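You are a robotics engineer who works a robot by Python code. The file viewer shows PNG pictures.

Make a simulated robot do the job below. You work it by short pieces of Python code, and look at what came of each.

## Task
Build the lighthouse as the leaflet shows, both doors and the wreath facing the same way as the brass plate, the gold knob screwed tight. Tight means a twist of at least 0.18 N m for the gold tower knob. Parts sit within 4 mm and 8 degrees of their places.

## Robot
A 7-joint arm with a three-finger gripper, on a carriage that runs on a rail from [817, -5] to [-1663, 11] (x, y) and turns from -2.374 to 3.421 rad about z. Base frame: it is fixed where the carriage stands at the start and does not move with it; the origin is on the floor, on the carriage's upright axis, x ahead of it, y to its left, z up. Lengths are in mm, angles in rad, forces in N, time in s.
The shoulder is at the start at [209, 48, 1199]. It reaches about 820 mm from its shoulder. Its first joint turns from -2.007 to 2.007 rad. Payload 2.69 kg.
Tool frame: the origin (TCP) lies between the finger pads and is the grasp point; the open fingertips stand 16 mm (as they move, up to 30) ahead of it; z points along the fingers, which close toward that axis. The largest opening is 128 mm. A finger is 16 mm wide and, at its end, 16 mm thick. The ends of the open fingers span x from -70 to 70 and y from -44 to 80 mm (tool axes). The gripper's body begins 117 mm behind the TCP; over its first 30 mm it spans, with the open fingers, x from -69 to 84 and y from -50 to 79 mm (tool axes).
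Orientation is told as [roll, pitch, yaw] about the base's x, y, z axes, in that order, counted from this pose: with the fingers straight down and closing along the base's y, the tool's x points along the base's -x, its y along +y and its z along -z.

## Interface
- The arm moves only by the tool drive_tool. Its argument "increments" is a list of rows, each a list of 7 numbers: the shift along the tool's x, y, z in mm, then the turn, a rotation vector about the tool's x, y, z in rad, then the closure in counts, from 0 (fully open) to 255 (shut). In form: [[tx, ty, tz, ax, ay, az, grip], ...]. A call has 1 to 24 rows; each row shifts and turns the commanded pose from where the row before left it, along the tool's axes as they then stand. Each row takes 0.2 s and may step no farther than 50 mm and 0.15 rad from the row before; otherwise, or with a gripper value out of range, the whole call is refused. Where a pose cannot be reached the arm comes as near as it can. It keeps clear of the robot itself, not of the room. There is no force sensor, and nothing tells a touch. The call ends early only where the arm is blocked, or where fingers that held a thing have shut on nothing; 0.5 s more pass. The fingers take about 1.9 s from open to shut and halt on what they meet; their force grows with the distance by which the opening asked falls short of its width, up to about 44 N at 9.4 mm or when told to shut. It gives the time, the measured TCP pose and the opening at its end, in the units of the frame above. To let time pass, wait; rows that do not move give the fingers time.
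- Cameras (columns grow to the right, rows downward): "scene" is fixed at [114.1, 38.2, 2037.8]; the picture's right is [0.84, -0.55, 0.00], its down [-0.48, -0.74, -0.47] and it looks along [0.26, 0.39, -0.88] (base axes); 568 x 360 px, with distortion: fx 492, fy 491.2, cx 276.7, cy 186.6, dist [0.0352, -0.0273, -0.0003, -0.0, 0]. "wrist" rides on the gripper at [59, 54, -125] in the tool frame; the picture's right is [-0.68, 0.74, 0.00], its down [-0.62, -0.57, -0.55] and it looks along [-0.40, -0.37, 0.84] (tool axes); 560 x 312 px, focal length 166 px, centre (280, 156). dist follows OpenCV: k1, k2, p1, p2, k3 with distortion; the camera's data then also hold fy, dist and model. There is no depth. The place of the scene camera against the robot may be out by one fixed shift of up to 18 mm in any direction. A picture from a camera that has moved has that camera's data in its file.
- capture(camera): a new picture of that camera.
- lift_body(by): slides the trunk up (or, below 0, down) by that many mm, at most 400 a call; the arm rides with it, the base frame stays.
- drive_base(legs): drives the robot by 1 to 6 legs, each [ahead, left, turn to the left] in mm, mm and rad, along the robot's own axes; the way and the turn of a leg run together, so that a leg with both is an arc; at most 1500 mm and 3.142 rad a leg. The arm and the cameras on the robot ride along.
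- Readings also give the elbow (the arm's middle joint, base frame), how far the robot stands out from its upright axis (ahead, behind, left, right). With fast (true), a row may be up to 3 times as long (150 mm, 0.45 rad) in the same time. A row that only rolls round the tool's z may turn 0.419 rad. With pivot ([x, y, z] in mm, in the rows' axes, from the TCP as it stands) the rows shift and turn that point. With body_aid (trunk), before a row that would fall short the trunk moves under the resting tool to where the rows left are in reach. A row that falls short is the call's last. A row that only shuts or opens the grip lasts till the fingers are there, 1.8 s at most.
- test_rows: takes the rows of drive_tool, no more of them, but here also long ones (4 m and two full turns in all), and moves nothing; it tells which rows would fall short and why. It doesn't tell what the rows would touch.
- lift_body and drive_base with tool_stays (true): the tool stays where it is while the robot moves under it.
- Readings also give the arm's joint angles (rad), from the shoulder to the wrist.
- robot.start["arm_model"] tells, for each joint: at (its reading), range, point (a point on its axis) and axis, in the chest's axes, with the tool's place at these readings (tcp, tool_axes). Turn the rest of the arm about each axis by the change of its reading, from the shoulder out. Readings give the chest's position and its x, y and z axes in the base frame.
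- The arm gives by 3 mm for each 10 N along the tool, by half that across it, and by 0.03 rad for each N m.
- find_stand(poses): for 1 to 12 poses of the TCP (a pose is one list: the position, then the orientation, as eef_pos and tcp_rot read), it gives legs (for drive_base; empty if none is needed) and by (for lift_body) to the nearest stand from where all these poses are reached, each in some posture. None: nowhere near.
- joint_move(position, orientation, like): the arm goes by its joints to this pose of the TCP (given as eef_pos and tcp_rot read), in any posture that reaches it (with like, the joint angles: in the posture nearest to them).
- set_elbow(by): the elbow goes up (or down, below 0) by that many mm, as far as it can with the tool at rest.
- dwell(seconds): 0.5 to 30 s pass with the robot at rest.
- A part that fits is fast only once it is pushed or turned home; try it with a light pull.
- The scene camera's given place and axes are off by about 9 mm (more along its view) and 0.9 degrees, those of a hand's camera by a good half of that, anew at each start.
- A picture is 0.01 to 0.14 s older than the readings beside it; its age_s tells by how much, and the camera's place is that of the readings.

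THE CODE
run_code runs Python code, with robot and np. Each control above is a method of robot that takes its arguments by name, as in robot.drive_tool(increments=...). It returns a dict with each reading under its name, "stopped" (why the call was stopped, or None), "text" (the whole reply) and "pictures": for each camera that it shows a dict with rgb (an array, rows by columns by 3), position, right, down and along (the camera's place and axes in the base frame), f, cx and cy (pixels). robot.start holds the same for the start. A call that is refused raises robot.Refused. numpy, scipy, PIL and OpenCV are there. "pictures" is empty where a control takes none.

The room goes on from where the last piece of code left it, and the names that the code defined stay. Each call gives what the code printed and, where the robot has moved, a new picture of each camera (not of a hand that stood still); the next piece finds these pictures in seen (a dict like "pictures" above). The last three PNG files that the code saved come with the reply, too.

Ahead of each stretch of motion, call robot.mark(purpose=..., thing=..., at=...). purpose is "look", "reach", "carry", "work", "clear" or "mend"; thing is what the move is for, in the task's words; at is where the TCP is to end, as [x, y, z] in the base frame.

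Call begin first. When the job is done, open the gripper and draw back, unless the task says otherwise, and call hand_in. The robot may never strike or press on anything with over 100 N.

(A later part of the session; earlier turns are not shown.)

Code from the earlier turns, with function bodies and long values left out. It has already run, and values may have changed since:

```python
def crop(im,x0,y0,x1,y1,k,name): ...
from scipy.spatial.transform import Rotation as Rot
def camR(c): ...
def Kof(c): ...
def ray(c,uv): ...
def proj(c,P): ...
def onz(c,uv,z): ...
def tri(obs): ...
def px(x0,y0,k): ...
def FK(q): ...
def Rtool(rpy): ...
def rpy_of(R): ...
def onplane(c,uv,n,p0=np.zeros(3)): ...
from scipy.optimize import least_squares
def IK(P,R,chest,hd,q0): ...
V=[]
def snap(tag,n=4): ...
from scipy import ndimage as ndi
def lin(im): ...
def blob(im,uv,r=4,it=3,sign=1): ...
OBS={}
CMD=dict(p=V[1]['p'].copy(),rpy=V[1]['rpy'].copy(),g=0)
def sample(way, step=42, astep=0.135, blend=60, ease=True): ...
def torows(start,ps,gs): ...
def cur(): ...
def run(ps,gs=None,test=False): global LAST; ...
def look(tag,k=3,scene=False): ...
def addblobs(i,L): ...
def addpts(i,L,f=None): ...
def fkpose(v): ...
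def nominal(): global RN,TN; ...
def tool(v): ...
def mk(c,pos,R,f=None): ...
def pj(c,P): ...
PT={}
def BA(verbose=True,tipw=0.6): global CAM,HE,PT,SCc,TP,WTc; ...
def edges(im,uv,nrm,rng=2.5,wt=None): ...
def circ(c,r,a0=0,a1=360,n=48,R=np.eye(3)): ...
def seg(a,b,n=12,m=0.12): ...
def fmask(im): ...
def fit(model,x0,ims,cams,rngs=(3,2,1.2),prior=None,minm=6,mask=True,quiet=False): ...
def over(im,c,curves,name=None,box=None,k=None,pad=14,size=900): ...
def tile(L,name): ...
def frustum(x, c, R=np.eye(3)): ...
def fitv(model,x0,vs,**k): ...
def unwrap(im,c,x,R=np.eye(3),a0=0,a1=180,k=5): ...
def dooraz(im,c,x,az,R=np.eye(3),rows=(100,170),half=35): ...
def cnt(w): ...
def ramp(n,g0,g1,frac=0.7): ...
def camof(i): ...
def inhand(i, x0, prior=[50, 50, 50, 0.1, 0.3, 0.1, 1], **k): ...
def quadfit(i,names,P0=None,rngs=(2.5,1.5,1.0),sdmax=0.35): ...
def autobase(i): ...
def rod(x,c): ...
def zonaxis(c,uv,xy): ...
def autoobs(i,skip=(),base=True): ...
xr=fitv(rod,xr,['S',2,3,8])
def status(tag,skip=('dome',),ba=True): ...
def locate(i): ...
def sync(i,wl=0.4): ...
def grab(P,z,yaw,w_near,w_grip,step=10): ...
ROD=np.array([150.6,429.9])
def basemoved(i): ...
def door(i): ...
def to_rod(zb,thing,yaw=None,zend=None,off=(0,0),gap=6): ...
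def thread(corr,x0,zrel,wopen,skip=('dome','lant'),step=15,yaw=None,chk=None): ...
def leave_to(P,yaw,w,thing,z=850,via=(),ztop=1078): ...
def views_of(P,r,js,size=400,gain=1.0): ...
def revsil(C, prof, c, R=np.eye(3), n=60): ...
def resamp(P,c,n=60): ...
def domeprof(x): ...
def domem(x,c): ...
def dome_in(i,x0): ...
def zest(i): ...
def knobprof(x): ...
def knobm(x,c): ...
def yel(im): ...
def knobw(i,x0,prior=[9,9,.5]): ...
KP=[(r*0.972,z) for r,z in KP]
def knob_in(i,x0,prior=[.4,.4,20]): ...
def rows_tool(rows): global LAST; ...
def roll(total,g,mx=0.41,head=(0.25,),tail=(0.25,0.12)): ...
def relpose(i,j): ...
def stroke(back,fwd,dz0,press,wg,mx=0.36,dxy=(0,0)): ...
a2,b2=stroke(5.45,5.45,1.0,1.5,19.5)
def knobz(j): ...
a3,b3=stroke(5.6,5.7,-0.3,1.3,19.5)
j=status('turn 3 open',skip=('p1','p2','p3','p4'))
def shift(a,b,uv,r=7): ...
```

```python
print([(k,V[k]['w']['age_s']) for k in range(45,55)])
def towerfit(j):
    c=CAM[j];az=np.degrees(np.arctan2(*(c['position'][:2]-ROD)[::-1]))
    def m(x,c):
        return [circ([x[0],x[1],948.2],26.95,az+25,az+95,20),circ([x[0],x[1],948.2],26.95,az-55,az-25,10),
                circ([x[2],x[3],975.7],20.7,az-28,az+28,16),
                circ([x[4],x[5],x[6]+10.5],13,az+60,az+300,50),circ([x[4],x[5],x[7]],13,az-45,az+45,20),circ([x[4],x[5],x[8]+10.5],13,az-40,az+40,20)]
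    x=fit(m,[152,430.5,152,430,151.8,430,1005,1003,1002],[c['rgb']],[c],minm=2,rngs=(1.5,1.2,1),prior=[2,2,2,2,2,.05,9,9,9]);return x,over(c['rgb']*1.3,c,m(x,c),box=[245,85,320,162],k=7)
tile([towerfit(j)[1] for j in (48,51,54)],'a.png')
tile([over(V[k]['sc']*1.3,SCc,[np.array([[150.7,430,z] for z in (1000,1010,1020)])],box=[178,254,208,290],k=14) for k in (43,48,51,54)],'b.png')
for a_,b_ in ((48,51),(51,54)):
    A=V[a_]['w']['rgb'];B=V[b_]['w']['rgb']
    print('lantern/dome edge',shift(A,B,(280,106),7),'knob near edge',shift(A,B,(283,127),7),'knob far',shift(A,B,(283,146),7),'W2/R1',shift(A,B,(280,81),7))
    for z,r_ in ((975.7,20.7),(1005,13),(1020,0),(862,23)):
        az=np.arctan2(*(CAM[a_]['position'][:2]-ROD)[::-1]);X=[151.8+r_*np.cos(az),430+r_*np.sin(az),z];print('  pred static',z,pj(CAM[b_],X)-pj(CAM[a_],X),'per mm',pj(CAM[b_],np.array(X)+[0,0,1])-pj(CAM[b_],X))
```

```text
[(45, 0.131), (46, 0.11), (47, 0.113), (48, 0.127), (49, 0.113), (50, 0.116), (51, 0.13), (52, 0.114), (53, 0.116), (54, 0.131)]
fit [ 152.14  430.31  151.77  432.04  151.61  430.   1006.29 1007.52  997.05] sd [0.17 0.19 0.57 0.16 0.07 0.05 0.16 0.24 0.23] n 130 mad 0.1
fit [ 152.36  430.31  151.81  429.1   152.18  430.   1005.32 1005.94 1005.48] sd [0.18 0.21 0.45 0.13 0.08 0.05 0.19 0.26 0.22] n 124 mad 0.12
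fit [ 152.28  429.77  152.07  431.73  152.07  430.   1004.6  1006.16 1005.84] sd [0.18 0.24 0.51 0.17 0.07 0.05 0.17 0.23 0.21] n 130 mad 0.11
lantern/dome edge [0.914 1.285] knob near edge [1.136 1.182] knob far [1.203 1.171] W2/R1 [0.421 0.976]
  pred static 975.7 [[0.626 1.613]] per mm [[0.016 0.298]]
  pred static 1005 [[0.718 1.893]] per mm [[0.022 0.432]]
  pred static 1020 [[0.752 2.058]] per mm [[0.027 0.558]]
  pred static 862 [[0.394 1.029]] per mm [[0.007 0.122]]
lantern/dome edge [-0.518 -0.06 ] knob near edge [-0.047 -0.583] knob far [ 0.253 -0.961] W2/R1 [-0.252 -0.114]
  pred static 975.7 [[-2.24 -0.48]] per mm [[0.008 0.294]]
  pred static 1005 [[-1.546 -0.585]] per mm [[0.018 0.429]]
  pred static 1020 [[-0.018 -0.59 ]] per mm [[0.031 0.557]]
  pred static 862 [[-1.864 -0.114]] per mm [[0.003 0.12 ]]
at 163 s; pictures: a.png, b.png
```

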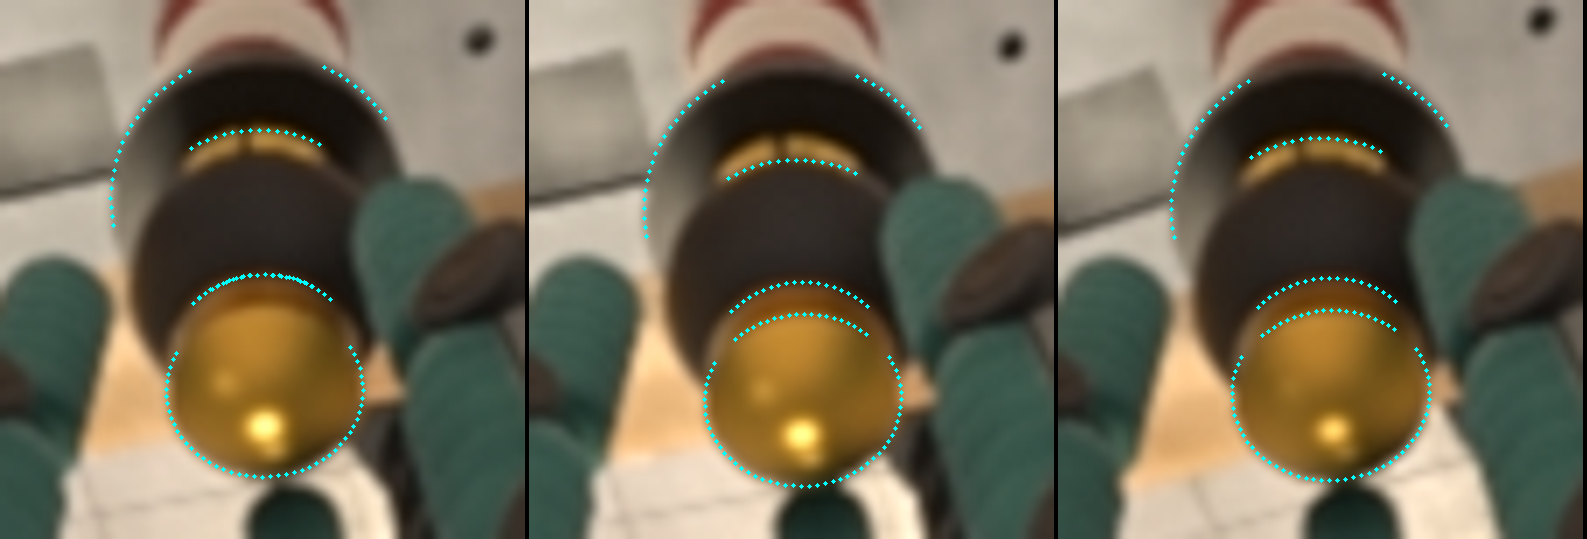

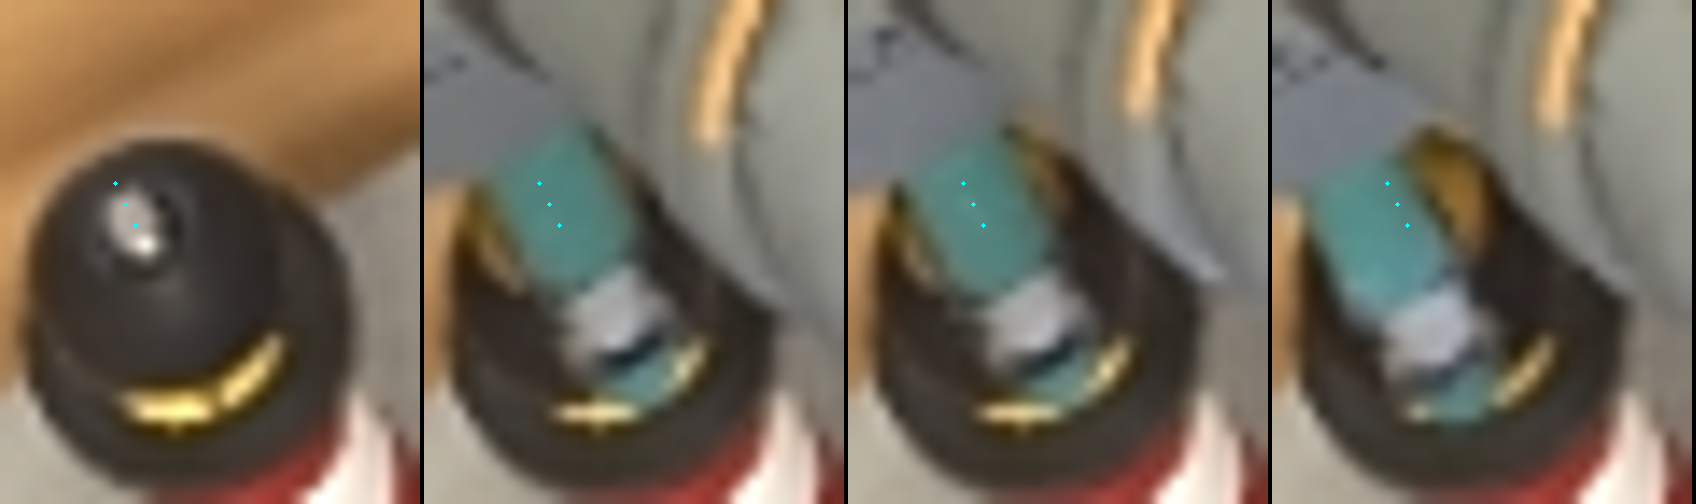

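```python
def stroke(back,fwd,dz0,press,wg,mx=0.38,dxy=(0,0),tail=(0.25,0.12)):
    go=CMD['g'];g=cnt(wg)
    Rn=Rtool(CMD['rpy'])@Rot.from_rotvec([0,0,-back]).as_matrix();d=Rn.T@np.array([*dxy,-dz0])
    rows_tool(roll(-back,go,tail=(0.25,))+[[*d,0,0,0,cnt(32)],[0,0,0,0,0,0,g]])
    a_=status('regrip',ba=False)
    rows_tool([[0,0,press/3,0,0,t,g] for t in (0.06,0.12,0.148)]+roll(fwd-0.328,g,mx=mx,tail=tail)+[[0,0,0,0,0,0,g]]*2)
    b_=status('stroke end',skip=('p1','p2','p3','p4'));basemoved(b_)
    rows_tool([[0,0,0,0,0,0,cnt(40)]])
    j=status('open',skip=('p1','p2','p3','p4'));r=relpose(b_,j);knobz(j)
    return b_,j,r
def adv(a_,b_):
    A=V[a_]['w']['rgb'];B=V[b_]['w']['rgb'];az=np.arctan2(*(CAM[a_]['position'][:2]-ROD)[::-1]);o=[]
    for z,r_ in ((975.7,20.7),(1004,11),(1016,-5)):
        X=[151.8+r_*np.cos(az),430+r_*np.sin(az),z];u=pj(CAM[a_],X)[0];o.append((shift(A,B,u,7)-(pj(CAM[b_],X)[0]-u))[1])
    print('resid',np.round(o,2),'advance mm',round((o[1]-1.2*o[0])/.43,2),round((o[2]-1.3*o[0])/.56,2))
b4,j4,r4=stroke(5.7,5.7,-0.3,1.1,19.5,dxy=(0.9,-0.9));adv(54,j4)
tile([over(V[k]['w']['rgb']*1.2,WTc,[np.array([[0,0,10.]])],box=[240,65,325,165],k=8) for k in (54,j4)],'a.png')
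```

```text
view 55 regrip [ 151.9  429.3 1027. ] [ 0.004  0.001 -1.737] grip 25.4 q [-0.892 -0.279  0.091  1.859 -0.407  1.414 -2.737] t 166.7
   read-cmd [ 0.046 -0.399 -1.7  ] [0.006 0.002 0.004] chest [351.3, -2.6, 1078.4]
view 56 stroke end [ 150.9  429.  1027. ] [ 0.001  0.003 -1.158] grip 25.4 q [-1.66   0.862  0.202  1.716 -0.417  1.447  2.583] t 171.0
   read-cmd [-0.951 -0.699 -0.6  ] [0.003 0.002 0.   ] chest [348.9, -3.3, 1078.4]
{'hR': [-0.2, 0.3], 'hL': [0.0, 0.4]}
56 {'b1': [0.2, 0.3], 'b2': [-0.4, 0.5], 'b3': [-0.3, 0.2], 'b4': [-0.0, 0.2], 'p1': [-0.0, 0.3], 'p2': [0.1, 0.4], 'p4': [0.0, 0.2]}
located [ 152.039  428.951 1026.654] [ 0.002  0.003 -1.159] corr [ 0.3  0.4  0.2  0.6 -0.4 -0.6] n 6 rms 0.39 fk [ 151.3    428.594 1026.683] cmd [ 151.851  429.699 1027.6  ]
{'b1': [-0.46, -0.14], 'b4': [0.01, -0.11], 'p4': [-0.02, -0.04]}
view 57 open [ 151.8  429.5 1028. ] [ 0.001  0.003 -1.16 ] grip 40.0 q [-1.656  0.859  0.202  1.71  -0.419  1.452  2.581] t 171.8
   read-cmd [-0.051 -0.199  0.4  ] [ 0.003  0.002 -0.002] chest [349.1, -3.2, 1078.4]
{'hR': [-0.3, -0.2], 'hL': [-0.3, -0.1]}
57 {'b1': [-0.2, -0.2], 'b2': [-0.6, -0.2], 'p1': [-0.3, -0.1], 'p2': [-0.5, -0.1], 'p3': [0.9, -0.4], 'p4': [-0.2, -0.2]}
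located [ 152.524  430.183 1027.772] [ 0.002  0.004 -1.161] corr [ 0.3 -0.3  0.3 -0.5 -0.5 -0.4] n 4 rms 0.42 fk [ 151.692  430.072 1028.073] cmd [ 151.851  429.699 1027.6  ]
relpose mm,mrad [ 0.84  1.03  1.15  1.09  0.7  -2.31] n 71 mad 0.086 => twist Nm 0.077 dq [ 0.004 -0.003  0.    -0.006 -0.002  0.005 -0.002]
57 knob [ 152.127  429.996 1002.218    1.021] dome [155.101 432.184]
resid [-0.18 -0.7  -0.87] advance mm -1.13 -1.14
at 172 s; pictures: scene, wrist, a.png
```

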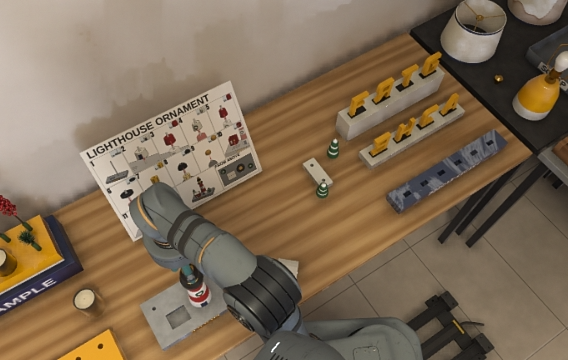

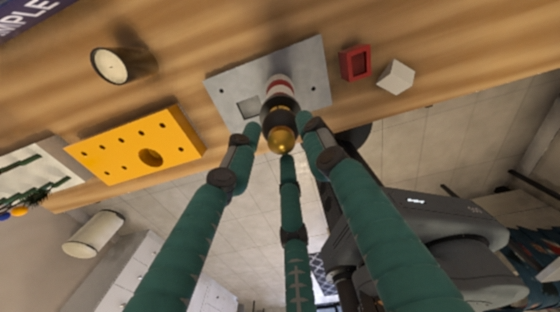

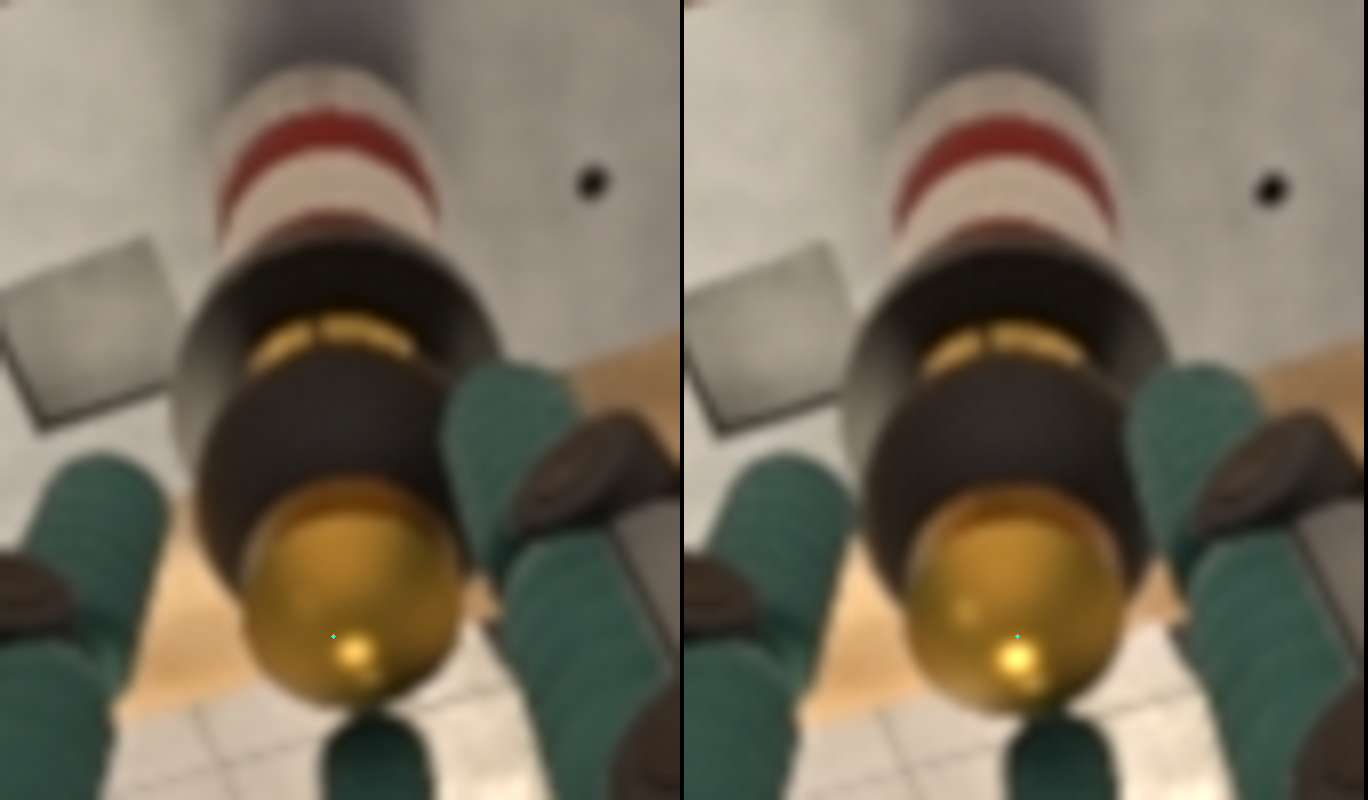

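```python
def adv(a_,b_):
    A=V[a_]['w']['rgb'];B=V[b_]['w']['rgb'];az=np.arctan2(*(CAM[a_]['position'][:2]-ROD)[::-1]);o=[]
    for z,r_ in ((975.7,20.7),(1002,11),(1014,-5)):
        X=[151.8+r_*np.cos(az),430+r_*np.sin(az),z];u=pj(CAM[a_],X)[0];o.append((shift(A,B,u,7)-(pj(CAM[b_],X)[0]-u)))
    o=np.array(o);d=(o[1,1]-1.2*o[0,1])/.43,(o[2,1]-1.3*o[0,1])/.56
    print('resid',np.round(o,2).tolist(),'advance mm',np.round(d,2));return -np.mean(d)
jp=j4
for n_ in range(3):
    bb,jj,rr=stroke(5.7,5.7,-0.4,1.0,19.5,dxy=(-0.2,0) if n_==0 else (0,0));d=adv(jp,jj);jp=jj
    if d<0.8 or rr[5]<-5: break
tile([over(V[k]['w']['rgb']*1.2,WTc,[np.array([[0,0,10.]])],box=[240,65,325,165],k=8) for k in (j4,jj)],'a.png')
```

```text
view 58 regrip [ 151.2  428.3 1028. ] [ 0.002  0.    -1.737] grip 26.0 q [-0.902 -0.262  0.089  1.859 -0.405  1.415 -2.745] t 176.4
   read-cmd [-0.451 -1.399 -0.   ] [0.004 0.001 0.004] chest [349.4, -3.3, 1078.1]
view 59 stroke end [ 152.4  430.7 1026.7] [ 0.001 -0.002 -1.152] grip 26.0 q [-1.684  0.894  0.216  1.693 -0.424  1.464  2.562] t 180.7
   read-cmd [ 0.751  1.001 -0.3  ] [ 0.003 -0.003  0.006] chest [348.8, -3.0, 1078.3]
{'hR': [-0.9, 0.0], 'hL': [-0.6, 0.0]}
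59 {'b1': [-0.9, -0.3], 'b2': [-1.1, 0.0], 'b3': [-1.1, -0.1], 'b4': [-0.9, -0.2], 'p1': [-1.0, -0.3], 'p2': [-1.4, 0.2], 'p3': [1.2, -0.7], 'p4': [-1.0, -0.3]}
located [ 151.958  429.377 1027.612] [ 0.001 -0.002 -1.152] corr [ 1.2 -0.3  0.4 -0.5 -1.4  0.7] n 6 rms 0.83 fk [ 151.628  428.777 1027.45 ] cmd [ 151.649  429.699 1027.   ]
{'b1': [-0.47, -0.08], 'b4': [-0.04, -0.03], 'p4': [-0.04, -0.03]}
view 60 open [ 150.9  427.7 1028.3] [ 0.001 -0.002 -1.154] grip 39.9 q [-1.684  0.895  0.215  1.695 -0.422  1.463  2.564] t 181.5
   read-cmd [-0.749 -1.999  1.3  ] [ 0.003 -0.003  0.004] chest [349.1, -3.2, 1078.3]
{'hR': [-0.4, -0.6], 'hL': [-0.6, -0.4]}
60 {'b1': [-0.6, -0.5], 'b2': [-0.5, -0.8], 'p1': [-0.6, -0.5], 'p2': [-0.6, -0.3], 'p3': [0.3, -0.5], 'p4': [-0.5, -0.5]}
located [ 152.944  429.082 1027.94 ] [ 0.001 -0.003 -1.155] corr [ 0.3 -0.9 -0.  -1.2 -0.6 -0.4] n 4 rms 0.61 fk [ 151.626  428.387 1027.314] cmd [ 151.649  429.699 1027.   ]
relpose mm,mrad [ 1.06 -0.52 -0.24 -0.64  0.54 -4.04] n 73 mad 0.082 => twist Nm 0.135 dq [ 0.     0.001 -0.001  0.002  0.002 -0.001  0.002]
60 knob [ 151.946  429.986 1001.436    1.027] dome [152.222 429.543]
resid [[-0.32, -0.2], [-0.16, -0.4], [-0.57, -0.66]] advance mm [-0.37 -0.7 ]
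at 182 s; pictures: scene, wrist, a.png
```

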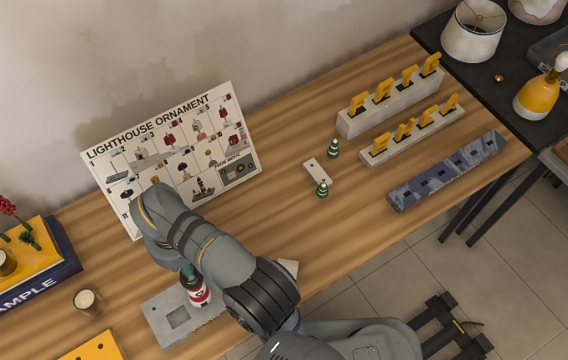

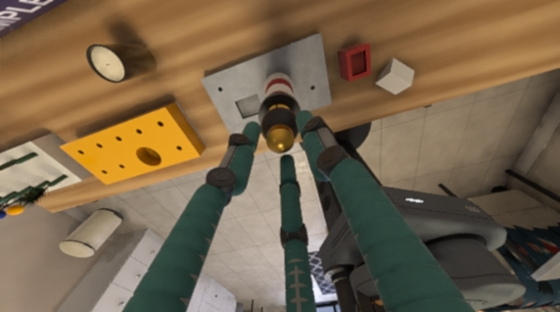

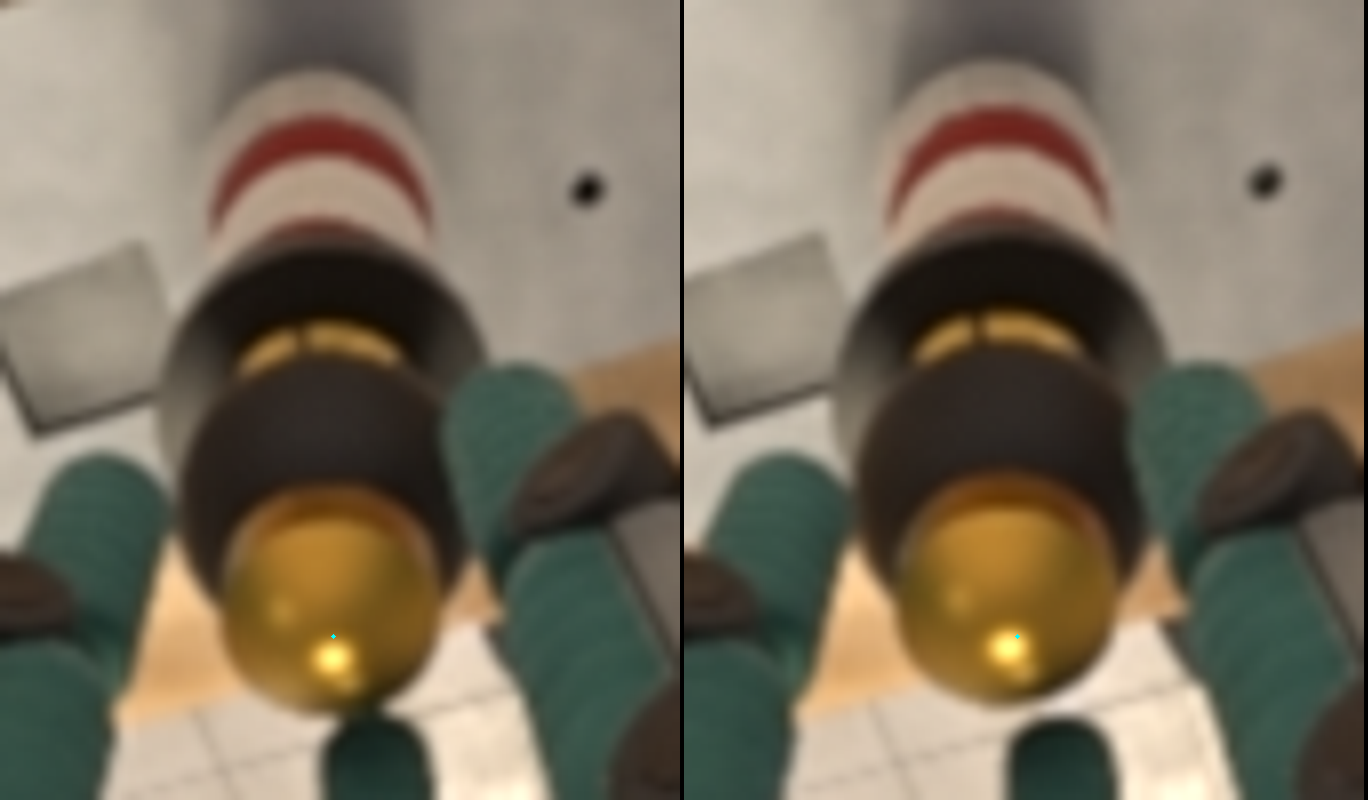

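```python
def adv2(a_,b_):
    d=relpose(a_,b_);p0,R0_=TP[a_];R=Rot.from_rotvec(d[3:]/1000).as_matrix()@R0_;p=p0+d[:3]
    cb=mk(WTc,p+R@WTc['position'],R@np.array([WTc['right'],WTc['down'],WTc['along']]).T)
    A=V[a_]['w']['rgb'];B=V[b_]['w']['rgb'];az=np.arctan2(*(CAM[a_]['position'][:2]-ROD)[::-1])
    for nm,z,r_,w_ in (('R1/W2',862,23,6),('disc',945,27,5),('dome',975.7,20.7,6),('knob near',1003,12,5),('knob mid',1012,0,9),('highlight',1020,-2,4),('knob far',1013,-12.5,3)):
        X=np.array([151.9+r_*np.cos(az),430+r_*np.sin(az),z]);u=pj(CAM[a_],X)[0];e=shift(A,B,u,w_)-(pj(cb,X)[0]-u)
        print(' ',nm,u.round(0),e.round(2),'mm',round(e[1]/(pj(cb,X+[0,0,1])-pj(cb,X))[0,1],2))
adv2(54,57);adv2(57,60)
```

```text
relpose mm,mrad [ 2.77 -0.01 -1.71  2.63  3.27 -0.71] n 80 mad 0.08 => twist Nm 0.024 dq [-0.007  0.019 -0.004  0.012  0.009 -0.018 -0.007]
  R1/W2 [280.  83.] [ 0.11 -0.08] mm -0.64
  disc [281.  93.] [ 0.16 -0.24] mm -1.13
  dome [282. 106.] [ 0.39 -0.29] mm -0.95
  knob near [283. 124.] [ 0.55 -0.77] mm -1.77
  knob mid [283. 140.] [ 0.07 -0.96] mm -1.84
  highlight [284. 146.] [ 0.18 -1.08] mm -1.87
  knob far [284. 152.] [ 0.98 -0.57] mm -1.01
relpose mm,mrad [ 0.5  -1.44 -0.77 -6.43 -1.22  6.14] n 70 mad 0.1 => twist Nm -0.205 dq [-0.028  0.036  0.013 -0.015 -0.003  0.011 -0.017]
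  R1/W2 [280.  84.] [0.12 0.04] mm 0.34
  disc [280.  94.] [ 0.08 -0.07] mm -0.36
  dome [280. 107.] [-0.16 -0.2 ] mm -0.67
  knob near [281. 125.] [-0.05 -0.6 ] mm -1.38
  knob mid [281. 141.] [ 0.  -0.5] mm -0.95
  highlight [281. 148.] [-0.04 -0.56] mm -0.97
  knob far [281. 153.] [ 0.43 -0.27] mm -0.48
at 182 s; pictures: none, as the robot has not moved
```

```python
go=CMD['g'];g=cnt(17.5)
Rn=Rtool(CMD['rpy'])@Rot.from_rotvec([0,0,-2.4]).as_matrix();d=Rn.T@np.array([-0.5,0.2,0])
rows_tool(roll(-2.4,go,tail=(0.25,))+[[*d,0,0,0,cnt(32)],[0,0,0,0,0,0,g]])
a_=status('regrip',skip=('p1','p2','p3','p4'))
rows_tool(roll(2.4,g,mx=0.25,head=(0.06,0.12),tail=(0.15,0.08,0.04,0.025)))
b_=status('snug end',skip=('p1','p2','p3','p4'));basemoved(b_)
rows_tool([[0,0,0,0,0,0,cnt(40)]])
j=status('open',skip=('p1','p2','p3','p4'));r=relpose(b_,j);knobz(j);adv2(60,j)
tile([over(V[k]['w']['rgb']*1.2,WTc,[np.array([[0,0,10.]])],box=[240,65,325,165],k=6) for k in (a_,60,j)],'a.png')
```

```text
view 61 regrip [ 150.3  428.8 1027. ] [-0.002  0.005  1.24 ] grip 25.1 q [-1.372  0.457  0.12   1.827 -0.405  1.419  0.309] t 185.2
   read-cmd [-0.849 -1.099 -0.   ] [-0.004  0.004 -0.002] chest [350.8, -3.1, 1077.9]
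{'blk1': [-0.6, 0.1], 'hR': [-0.7, 0.1], 'hL': [-1.2, 0.1]}
61 {'b1': [-1.5, 0.4], 'b3': [-0.7, -0.0], 'p1': [-0.9, -0.1], 'p2': [-1.1, 0.4], 'p3': [-1.0, 0.2], 'p4': [-1.0, 0.1]}
located [ 150.986  430.214 1026.056] [0.001 0.004 1.241] corr [-0.6  1.1  0.4  1.3  1.7  0.4] n 5 rms 0.92 fk [ 149.762  429.644 1026.618] cmd [ 151.149  429.899 1027.   ]
view 62 snug end [ 152.9  428.1 1026.9] [-0.004  0.    -1.148] grip 25.5 q [-1.662  0.866  0.208  1.703 -0.419  1.461  2.56 ] t 188.3
   read-cmd [ 1.751 -1.799 -0.1  ] [-0.002 -0.001  0.01 ] chest [350.5, -2.9, 1078.1]
{'hR': [-1.0, 0.5], 'hL': [-1.0, -0.2]}
62 {'b1': [-1.0, -0.5], 'b2': [-0.8, 0.7], 'b3': [-1.2, 0.5], 'b4': [-1.2, -0.2], 'p1': [-1.1, -0.1], 'p2': [-1.3, 0.2], 'p3': [0.4, -0.5], 'p4': [-1.0, -0.0]}
located [ 152.136  429.101 1027.873] [-0.002  0.001 -1.141] corr [ 1.5 -0.1 -0.  -0.2 -1.4  5.4] n 6 rms 1.13 fk [ 150.752  429.047 1027.745] cmd [ 151.149  429.899 1027.   ]
{'b1': [-0.53, -0.06], 'b4': [-0.03, 0.06], 'p4': [-0.03, -0.07]}
view 63 open [ 152.9  428.1 1027. ] [-0.005  0.    -1.156] grip 39.6 q [-1.663  0.867  0.208  1.703 -0.419  1.461  2.571] t 189.1
   read-cmd [ 1.751 -1.799 -0.   ] [-0.003 -0.001  0.002] chest [350.4, -2.8, 1078.1]
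{'hR': [-0.3, -0.3], 'hL': [-0.3, -0.2]}
63 {'b1': [-0.2, -0.3], 'b2': [-0.5, -0.4], 'p1': [-0.3, -0.3], 'p2': [-0.3, -0.2], 'p3': [0.4, -0.4], 'p4': [-0.2, -0.2]}
located [ 151.897  429.707 1027.766] [-0.002 -0.002 -1.156] corr [ 0.2 -0.4  0.1 -0.6 -0.4 -0.6] n 4 rms 0.4 fk [ 150.685  428.906 1027.745] cmd [ 151.149  429.899 1027.   ]
relpose mm,mrad [ -0.05   0.08  -0.05  -0.89   0.4  -17.56] n 74 mad 0.112 => twist Nm 0.585 dq [-0.001  0.001  0.     0.     0.     0.     0.011]
63 knob [ 151.772  429.995 1001.002    1.025] dome [152.319 429.753]
relpose mm,mrad [-1.07  0.44  0.43  0.67  3.32 -1.5 ] n 89 mad 0.075 => twist Nm 0.05 dq [ 0.021 -0.028 -0.007  0.008  0.003 -0.002  0.007]
  R1/W2 [279.  82.] [-0.07  0.02] mm 0.14
  disc [279.  92.] [-0.09  0.05] mm 0.26
  dome [279. 106.] [-0.03  0.15] mm 0.51
  knob near [280. 124.] [0.1  0.23] mm 0.52
  knob mid [280. 140.] [-0.14  0.21] mm 0.4
  highlight [280. 147.] [-0.15  0.22] mm 0.39
  knob far [280. 152.] [-0.7   0.09] mm 0.17
at 189 s; pictures: scene, wrist, a.png
```

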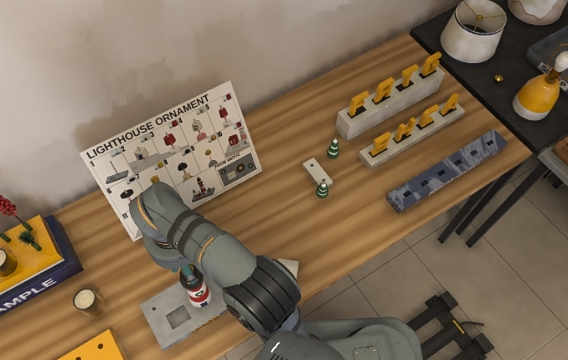

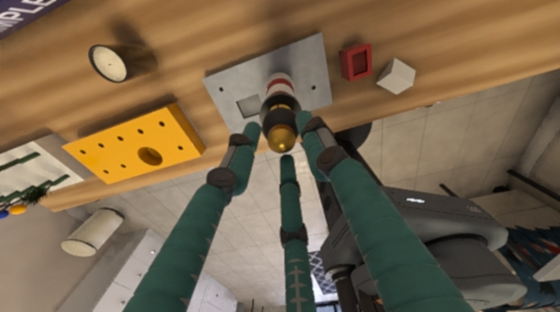

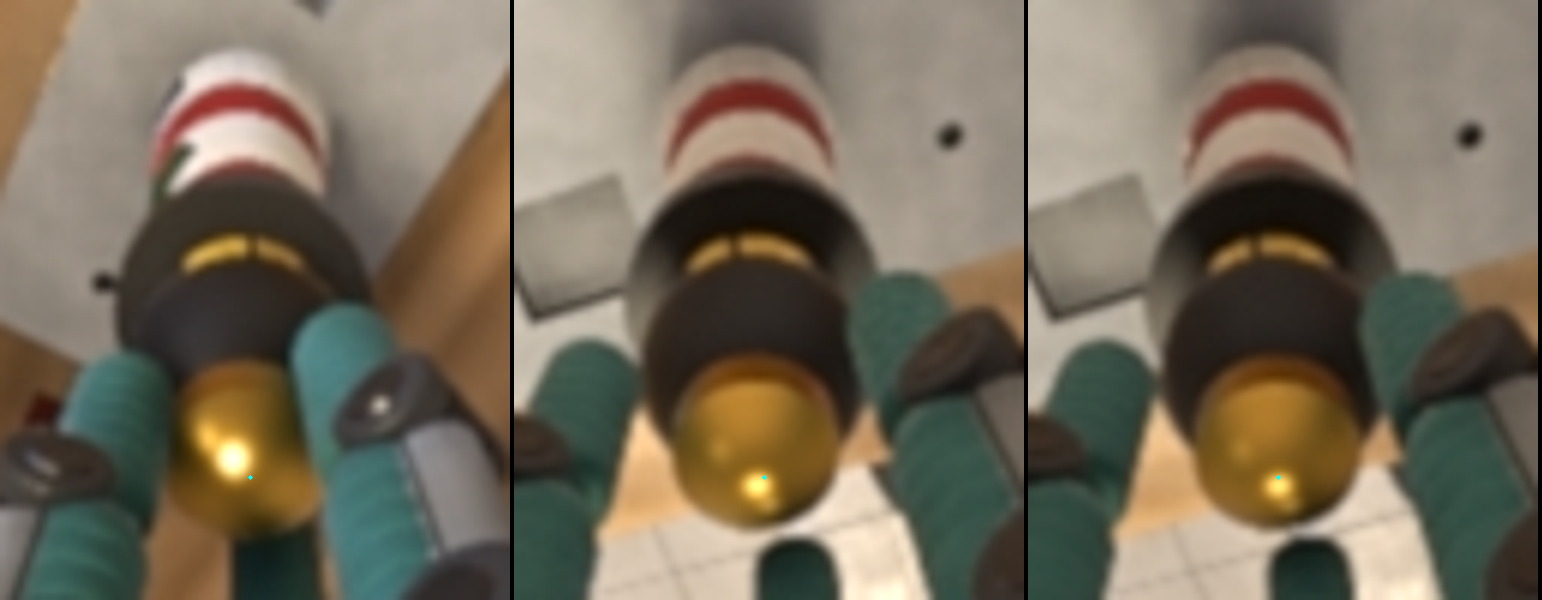

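```python
import time;t0=time.time()
OBSALL=dict(OBS)
keep={'S',0,1,2,3,4,5,8,9,11,12,18,20,22,27,36,40,45,51,56,61}
OBS={k:u for k,u in OBSALL.items() if k[0] in keep}
BA(False);print(time.time()-t0)
for k in ('b1','b2','b3','b4','p1','p2','p3','p4','hL','hR','h1','h2','h3','h4'): print(k,PT[k])
for (i_,k),u in OBSALL.items(): OBS.setdefault((i_,k),u)
def rect(x):  # cx,cy,z,ang,lx,ly
    R=Rot.from_euler('z',x[3],degrees=True).as_matrix();return np.array(x[:3])+np.array([[-1,1,0],[1,1,0],[1,-1,0],[-1,-1,0]])*np.array([x[4]/2,x[5]/2,0])@R.T
def loop(P,n=14): return [seg(P[j],P[(j+1)%len(P)],n) for j in range(len(P))]
def boxedges(T,B,c):
    out=loop(T);C=(T.mean(0)+B.mean(0))/2
    vis=[(c['position']-(T[j]+T[(j+1)%4])/2)@((T[j]+T[(j+1)%4]+B[j]+B[(j+1)%4])/4-C)>0 for j in range(4)]
    return out+[seg(B[j],B[(j+1)%4],14) for j in range(4) if vis[j]]+[seg(T[j],B[j],10) for j in range(4) if vis[j]!=vis[j-1]]
def housem(x,c):
    T=rect(x[:6]);return boxedges(T,T-[0,0,x[6]],c)+loop(rect([*x[:4],x[7],x[8]]))
js=['S',2,3,9,11,12,22,27,36,51,56]
xh=fitv(housem,[300,429.8,816.5,-0.4,39,49.5,52,26,36],js,minm=4)
xp=fitv(lambda x,c:loop(rect(x)),[78.6,414.5,790.3,-0.45,52,42],['S',8,9,11,20,27,36,40,51,56],prior=[5,5,.2,.2,5,5])
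tile([over(CAM[j]['rgb']*1.3,CAM[j],housem(xh,CAM[j]),size=520,pad=5) for j in (3,12)]+[over(CAM[11]['rgb']*1.3,CAM[11],loop(rect(xp)),size=520,pad=5)],'a.png')
```

```text
rms 0.647964021208373 
HE [  5.704  -6.004   4.846  -1.725  -4.538  -0.757  -2.465  -5.321   3.898   0.198 -12.196  -3.924   0.314   0.415   0.171] 
sd [3.127 4.077 1.991 3.252 2.254 1.16  0.343 0.35  0.623 1.116 1.115 0.823 0.216 0.186 0.251]
2.0780563354492188
b1 [ 10.113 495.039 789.228]
b2 [250.009 493.483 789.206]
b3 [249.093 363.331 789.164]
b4 [  9.237 364.503 789.234]
p1 [ 53.882 434.116 789.184]
p2 [105.291 433.949 789.212]
p3 [105.141 392.605 789.281]
p4 [ 53.885 393.177 789.178]
hL [ 37.652 465.585 789.208]
hR [217.127 408.503 789.279]
h1 [319.695 453.864 815.881]
h2 [319.373 404.466 815.96 ]
h3 [280.812 404.592 815.977]
h4 [280.921 454.142 815.897]
fit [299.61 428.86 814.78   0.56  39.7   49.29  49.11  24.63  34.75] sd [0.03 0.03 0.05 0.12 0.09 0.07 0.18 0.08 0.07] n 1712 mad 0.1
fit [ 79.47 413.52 788.86  -0.42  51.59  41.18] sd [0.07 0.05 0.23 0.13 0.1  0.08] n 546 mad 0.1
at 189 s; pictures: a.png
```

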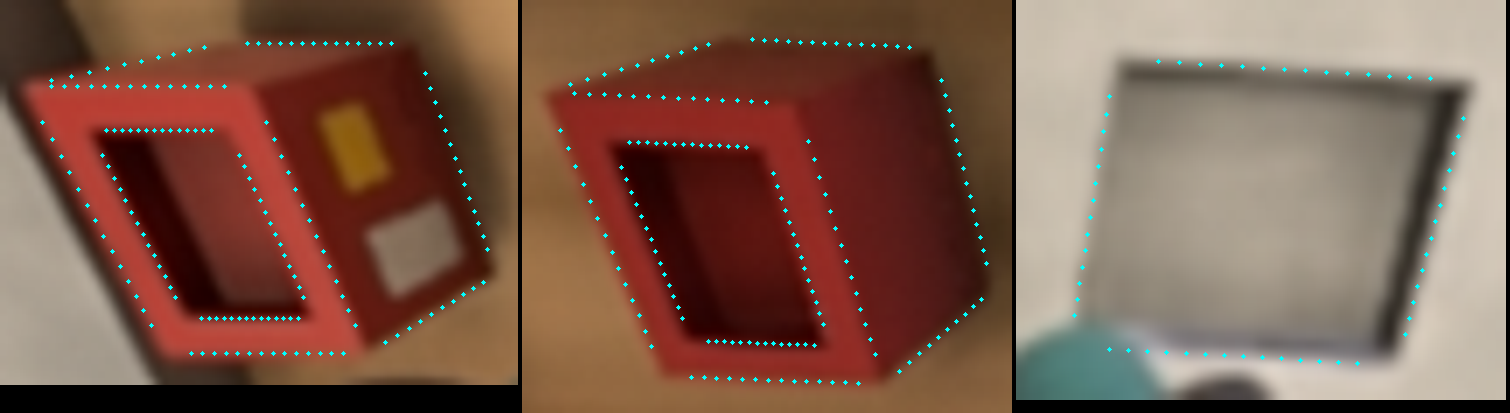

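```python
rod.z=(797,1000);xr=fitv(rod,xr,['S',2,3,8]);ROD=xr[:2].copy()
CH=np.mean([TP[j][0]-fkpose(V[j])[0] for j in keep if j!='S' and j>2],0);print(CH)
robot.mark(purpose='clear',thing='gold tower knob',at=[151,430,1075])
c=cur();yaw=np.pi+0.003;dy=yaw-c[5]
H0=np.array([300,429.2-16.2])
way=[c,[c[0],c[1],1085,0,0,c[5]+0.12*dy],[H0[0],H0[1],1075,0,0,c[5]+0.5*dy],[*H0,880,0,0,yaw],[*H0,856,0,0,yaw]]
ps=sample(way,step=30,astep=0.149,blend=[18,50,12]);print(len(ps))
robot.mark(purpose='reach',thing='red house',at=[300,413,823])
gs=list(np.interp(np.arange(len(ps)),[3,14],[CMD['g'],cnt(70)]))
run(ps,gs)
i=status('over house',skip=('p1','p2','p3','p4','hL','b1','b4'))
xw=fitv(housem,xh,[i],prior=[9,9,2,9,.3,.3,1,.3,.3],minm=4);print(TP[i][1].T@(xw[:3]-TP[i][0]))
_=over(CAM[i]['rgb']*1.3,CAM[i],housem(xw,CAM[i]),'b.png',pad=25)
```

```text
fit [150.96 429.08   3.6 ] sd [0.07 0.06 0.04] n 230 mad 0.1
[ 349.144   -2.226 1078.737]
32
view 64 over house [300.7 412.8 857.6] [ 0.001  0.005 -3.135] grip 69.9 q [-0.857  0.188  0.267  2.552 -0.11   0.375 -1.515] t 196.4
   read-cmd [ 0.7 -0.2  1.6] [0.001 0.005 0.004] chest [350.1, -1.6, 1079.7]
{'hR': [0.5, -0.9]}
64 {'b2': [0.6, -0.8]}
located [299.873 413.37  856.751] [-0.001  0.006 -3.138] corr [-0.2  1.1  0.5  0.4  0.3 -0.8] n 2 rms 0.84 fk [300.026 412.745 856.533] cmd [300. 413. 856.]
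fit [299.67 428.29 815.71   0.32  39.8   49.29  47.    24.57  34.82] sd [0.28 0.3  0.75 0.3  0.24 0.23 0.87 0.18 0.19] n 143 mad 0.1
[ -0.383 -14.868  41.064]
b.png [217, 75, 324, 184] 8
at 196 s; pictures: scene, wrist, a.png, b.png
```

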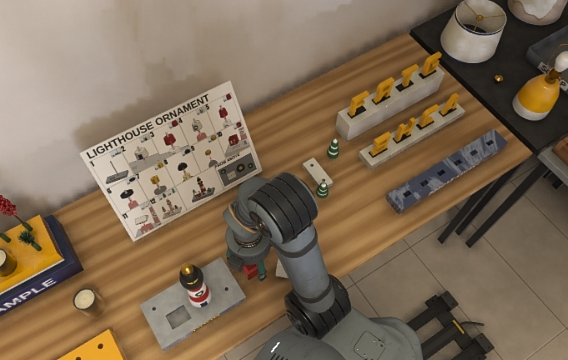

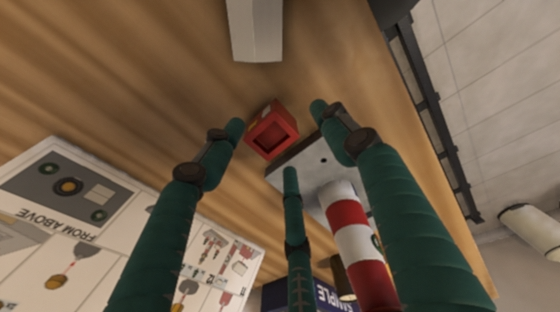

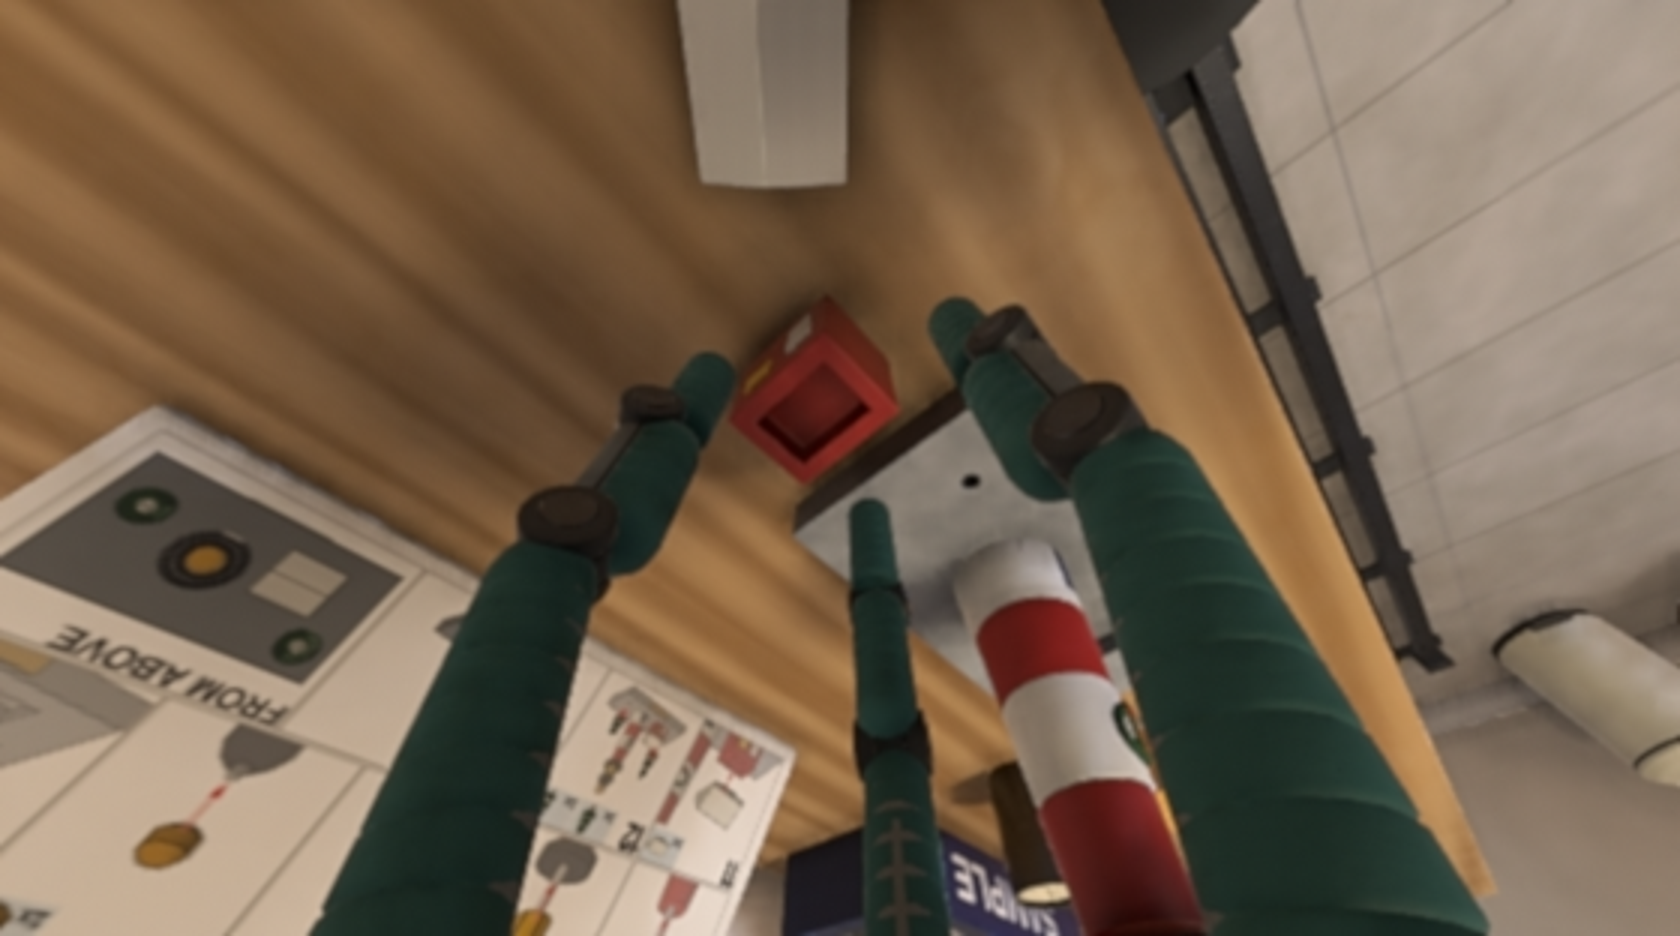

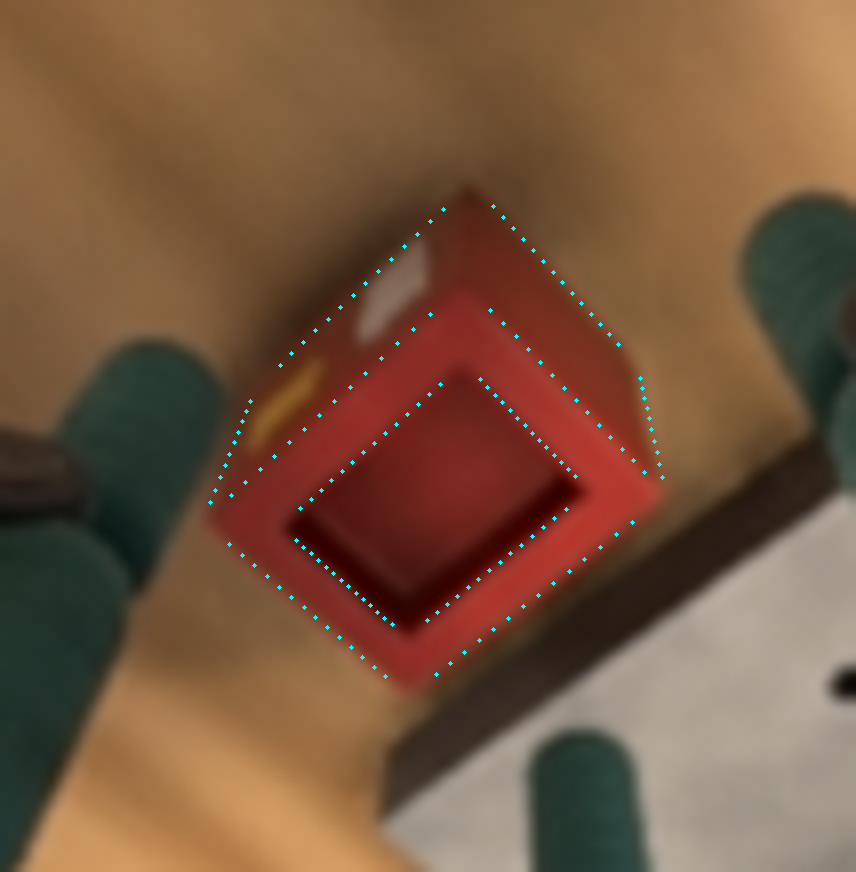

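```python
LAST=robot.lift_body(by=-33);print(LAST['stopped']);CMD['p'][2]-=33;CH[2]-=33
i=status('at house',skip=('p1','p2','p3','p4','hL','b1','b4'))
def house_pose(x): return np.array(x[:3]),Rot.from_rotvec(np.radians(x[3:6])).as_matrix()
def house_t(x,c):
    C,R=house_pose(x);q=np.array([[-1,1,0],[1,1,0],[1,-1,0],[-1,-1,0]])
    T=C+(q*[19.85,24.7,0])@R.T;return boxedges(T,T+R[:,2]*x[6],c)+loop(C+(q*[12.3,17.4,0])@R.T)
def house_in(i,x0): return fit(house_t,x0,[V[i]['w']['rgb']],[WTc],prior=[9,9,2,.5,.5,9,3],minm=4)
x=house_in(i,[0,-15,8,0,0,0,49])
if abs(x[0])<1.6 and abs(x[1]+16)<4:
    rows_tool([[x[0]*0.8,0,0,0,0,0,cnt(57)],[0,0,0,0,0,0,cnt(41)]])
    i=status('house gripped',skip=('p1','p2','p3','p4','hL','b1','b4'));x=house_in(i,x);print(zest(i))
_=over(V[i]['w']['rgb']*1.3,WTc,house_t(x,WTc),'a.png',pad=25)
```

```text
None
view 65 at house [300.3 412.5 825.1] [ 0.     0.007 -3.139] grip 69.9 q [-0.862  0.199  0.262  2.55  -0.112  0.382 -1.522] t 197.4
   read-cmd [ 0.3 -0.5  2.1] [ 0.     0.007 -0.   ] chest [349.8, -2.0, 1045.4]
{'hR': [-0.2, 0.1]}
65 {'b2': [0.2, -0.0]}
located [300.004 413.341 824.769] [-0.001  0.006 -3.138] corr [ 0.1 -0.2  0.2  0.   0.   0.1] n 2 rms 0.41 fk [300.56  413.06  824.834] cmd [300. 413. 823.]
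fit [ -0.62 -15.3    9.84   0.71  -0.28   0.02  51.24] sd [0.16 0.16 0.35 0.3  0.38 0.27 1.49] n 151 mad 0.12
view 66 house gripped [300.7 411.5 824.2] [ 0.     0.005 -3.137] grip 46.4 q [-0.866  0.199  0.26   2.552 -0.113  0.38  -1.517] t 202.9
   read-cmd [ 1.195 -1.499  1.2  ] [0.    0.005 0.002] chest [349.9, -1.9, 1045.5]
{}
66 {'b2': [0.4, -1.0]}
located [299.818 412.42  824.662] [-0.001  0.005 -3.138] corr [-0.2  0.6  0.6  0.4  0.2 -0.2] n 1 rms 0.76 fk [299.242 412.708 825.051] cmd [299.505 412.999 823.   ]
fit [ -0.19 -14.87  10.23   1.07  -2.08  -0.01  52.94] sd [0.22 0.21 0.48 0.37 0.53 0.33 2.14] n 132 mad 0.1
824.6398490787052
a.png [212, 82, 327, 201] 7
at 203 s; pictures: scene, wrist, a.png
```

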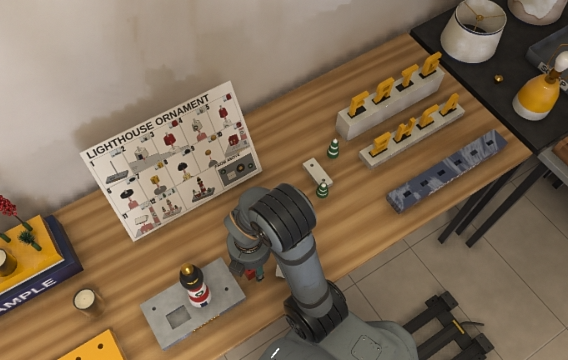

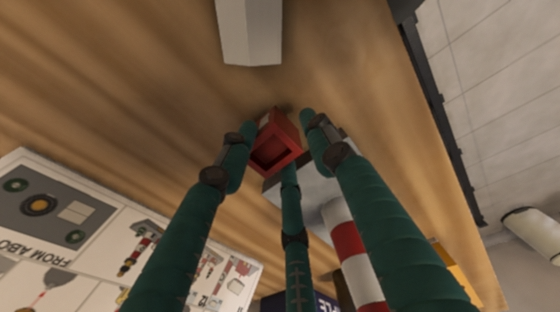

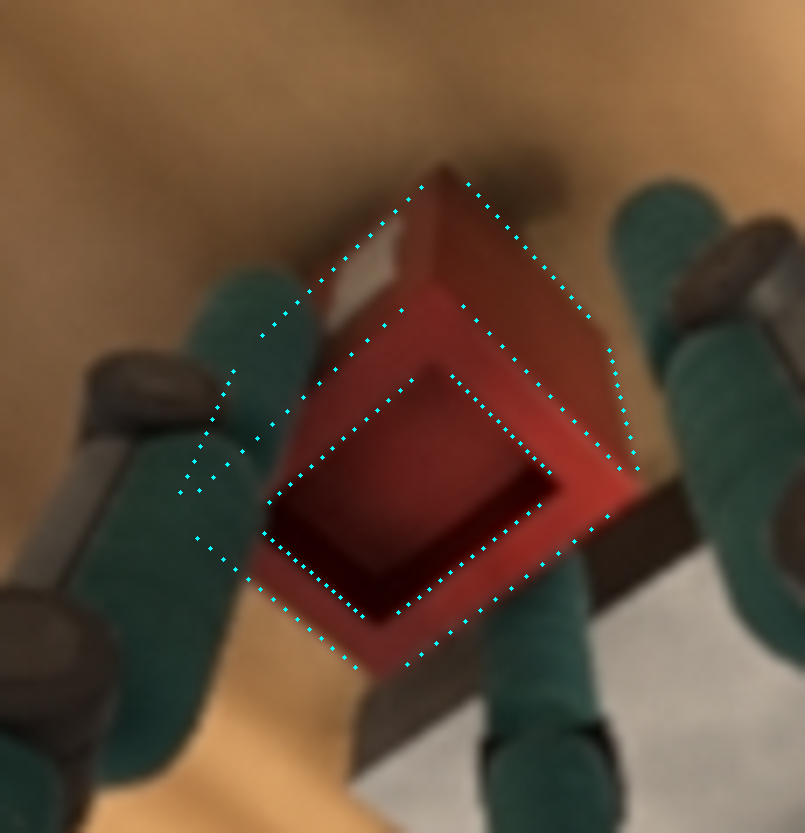

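```python
xH=x.copy();yaw=np.radians(89.6);Rr=Rtool([0,0,yaw]);PK=np.array([79.5,413.5,789.1])
T=PK-Rr@[-0.2,-15,0];print(T)
c=cur();dy=yaw-c[5]
way=[c,c+[0,0,30,0,0,0],[300,450,1115,0,0,c[5]+0.5*dy],[T[0]-14,T[1],1115,0,0,yaw],[T[0]-10,T[1],910,0,0,yaw],[T[0],T[1],872,0,0,yaw],[T[0],T[1],856,0,0,yaw]]
ps=list(sample(way,step=40,astep=0.14,blend=[12,55,45,15,8]));ps.insert(-1,0.25*ps[-2]+0.75*ps[-1])
print(np.array(ps)[:,[0,1,2,5]].round(1));run(ps,test=True)
```

```text
[ 64.499 413.405 789.1  ]
[[ 299.5  413.   838.2    3.1]
 [ 299.5  415.2  868.6    3.1]
 [ 299.6  420.5  906.4    3. ]
 [ 299.7  425.9  944.1    2.9]
 [ 299.7  431.2  981.8    2.8]
 [ 299.8  436.5 1019.6    2.6]
 [ 299.9  441.9 1057.3    2.5]
 [ 293.1  445.8 1092.4    2.4]
 [ 269.3  445.  1111.6    2.3]
 [ 232.6  440.1 1115.     2.1]
 [ 194.9  434.6 1115.     2. ]
 [ 157.2  429.1 1115.     1.9]
 [ 119.5  423.5 1115.     1.8]
 [  81.9  418.  1113.8    1.7]
 [  54.2  413.9 1090.9    1.6]
 [  51.7  413.4 1053.1    1.6]
 [  52.5  413.4 1015.     1.6]
 [  53.2  413.4  976.9    1.6]
 [  53.9  413.4  938.8    1.6]
 [  57.   413.4  900.9    1.6]
 [  64.1  413.4  871.2    1.6]
 [  64.4  413.4  859.8    1.6]
 [  64.5  413.4  856.     1.6]]
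23 every row is in reach
at 203 s; pictures: scene, wrist
```

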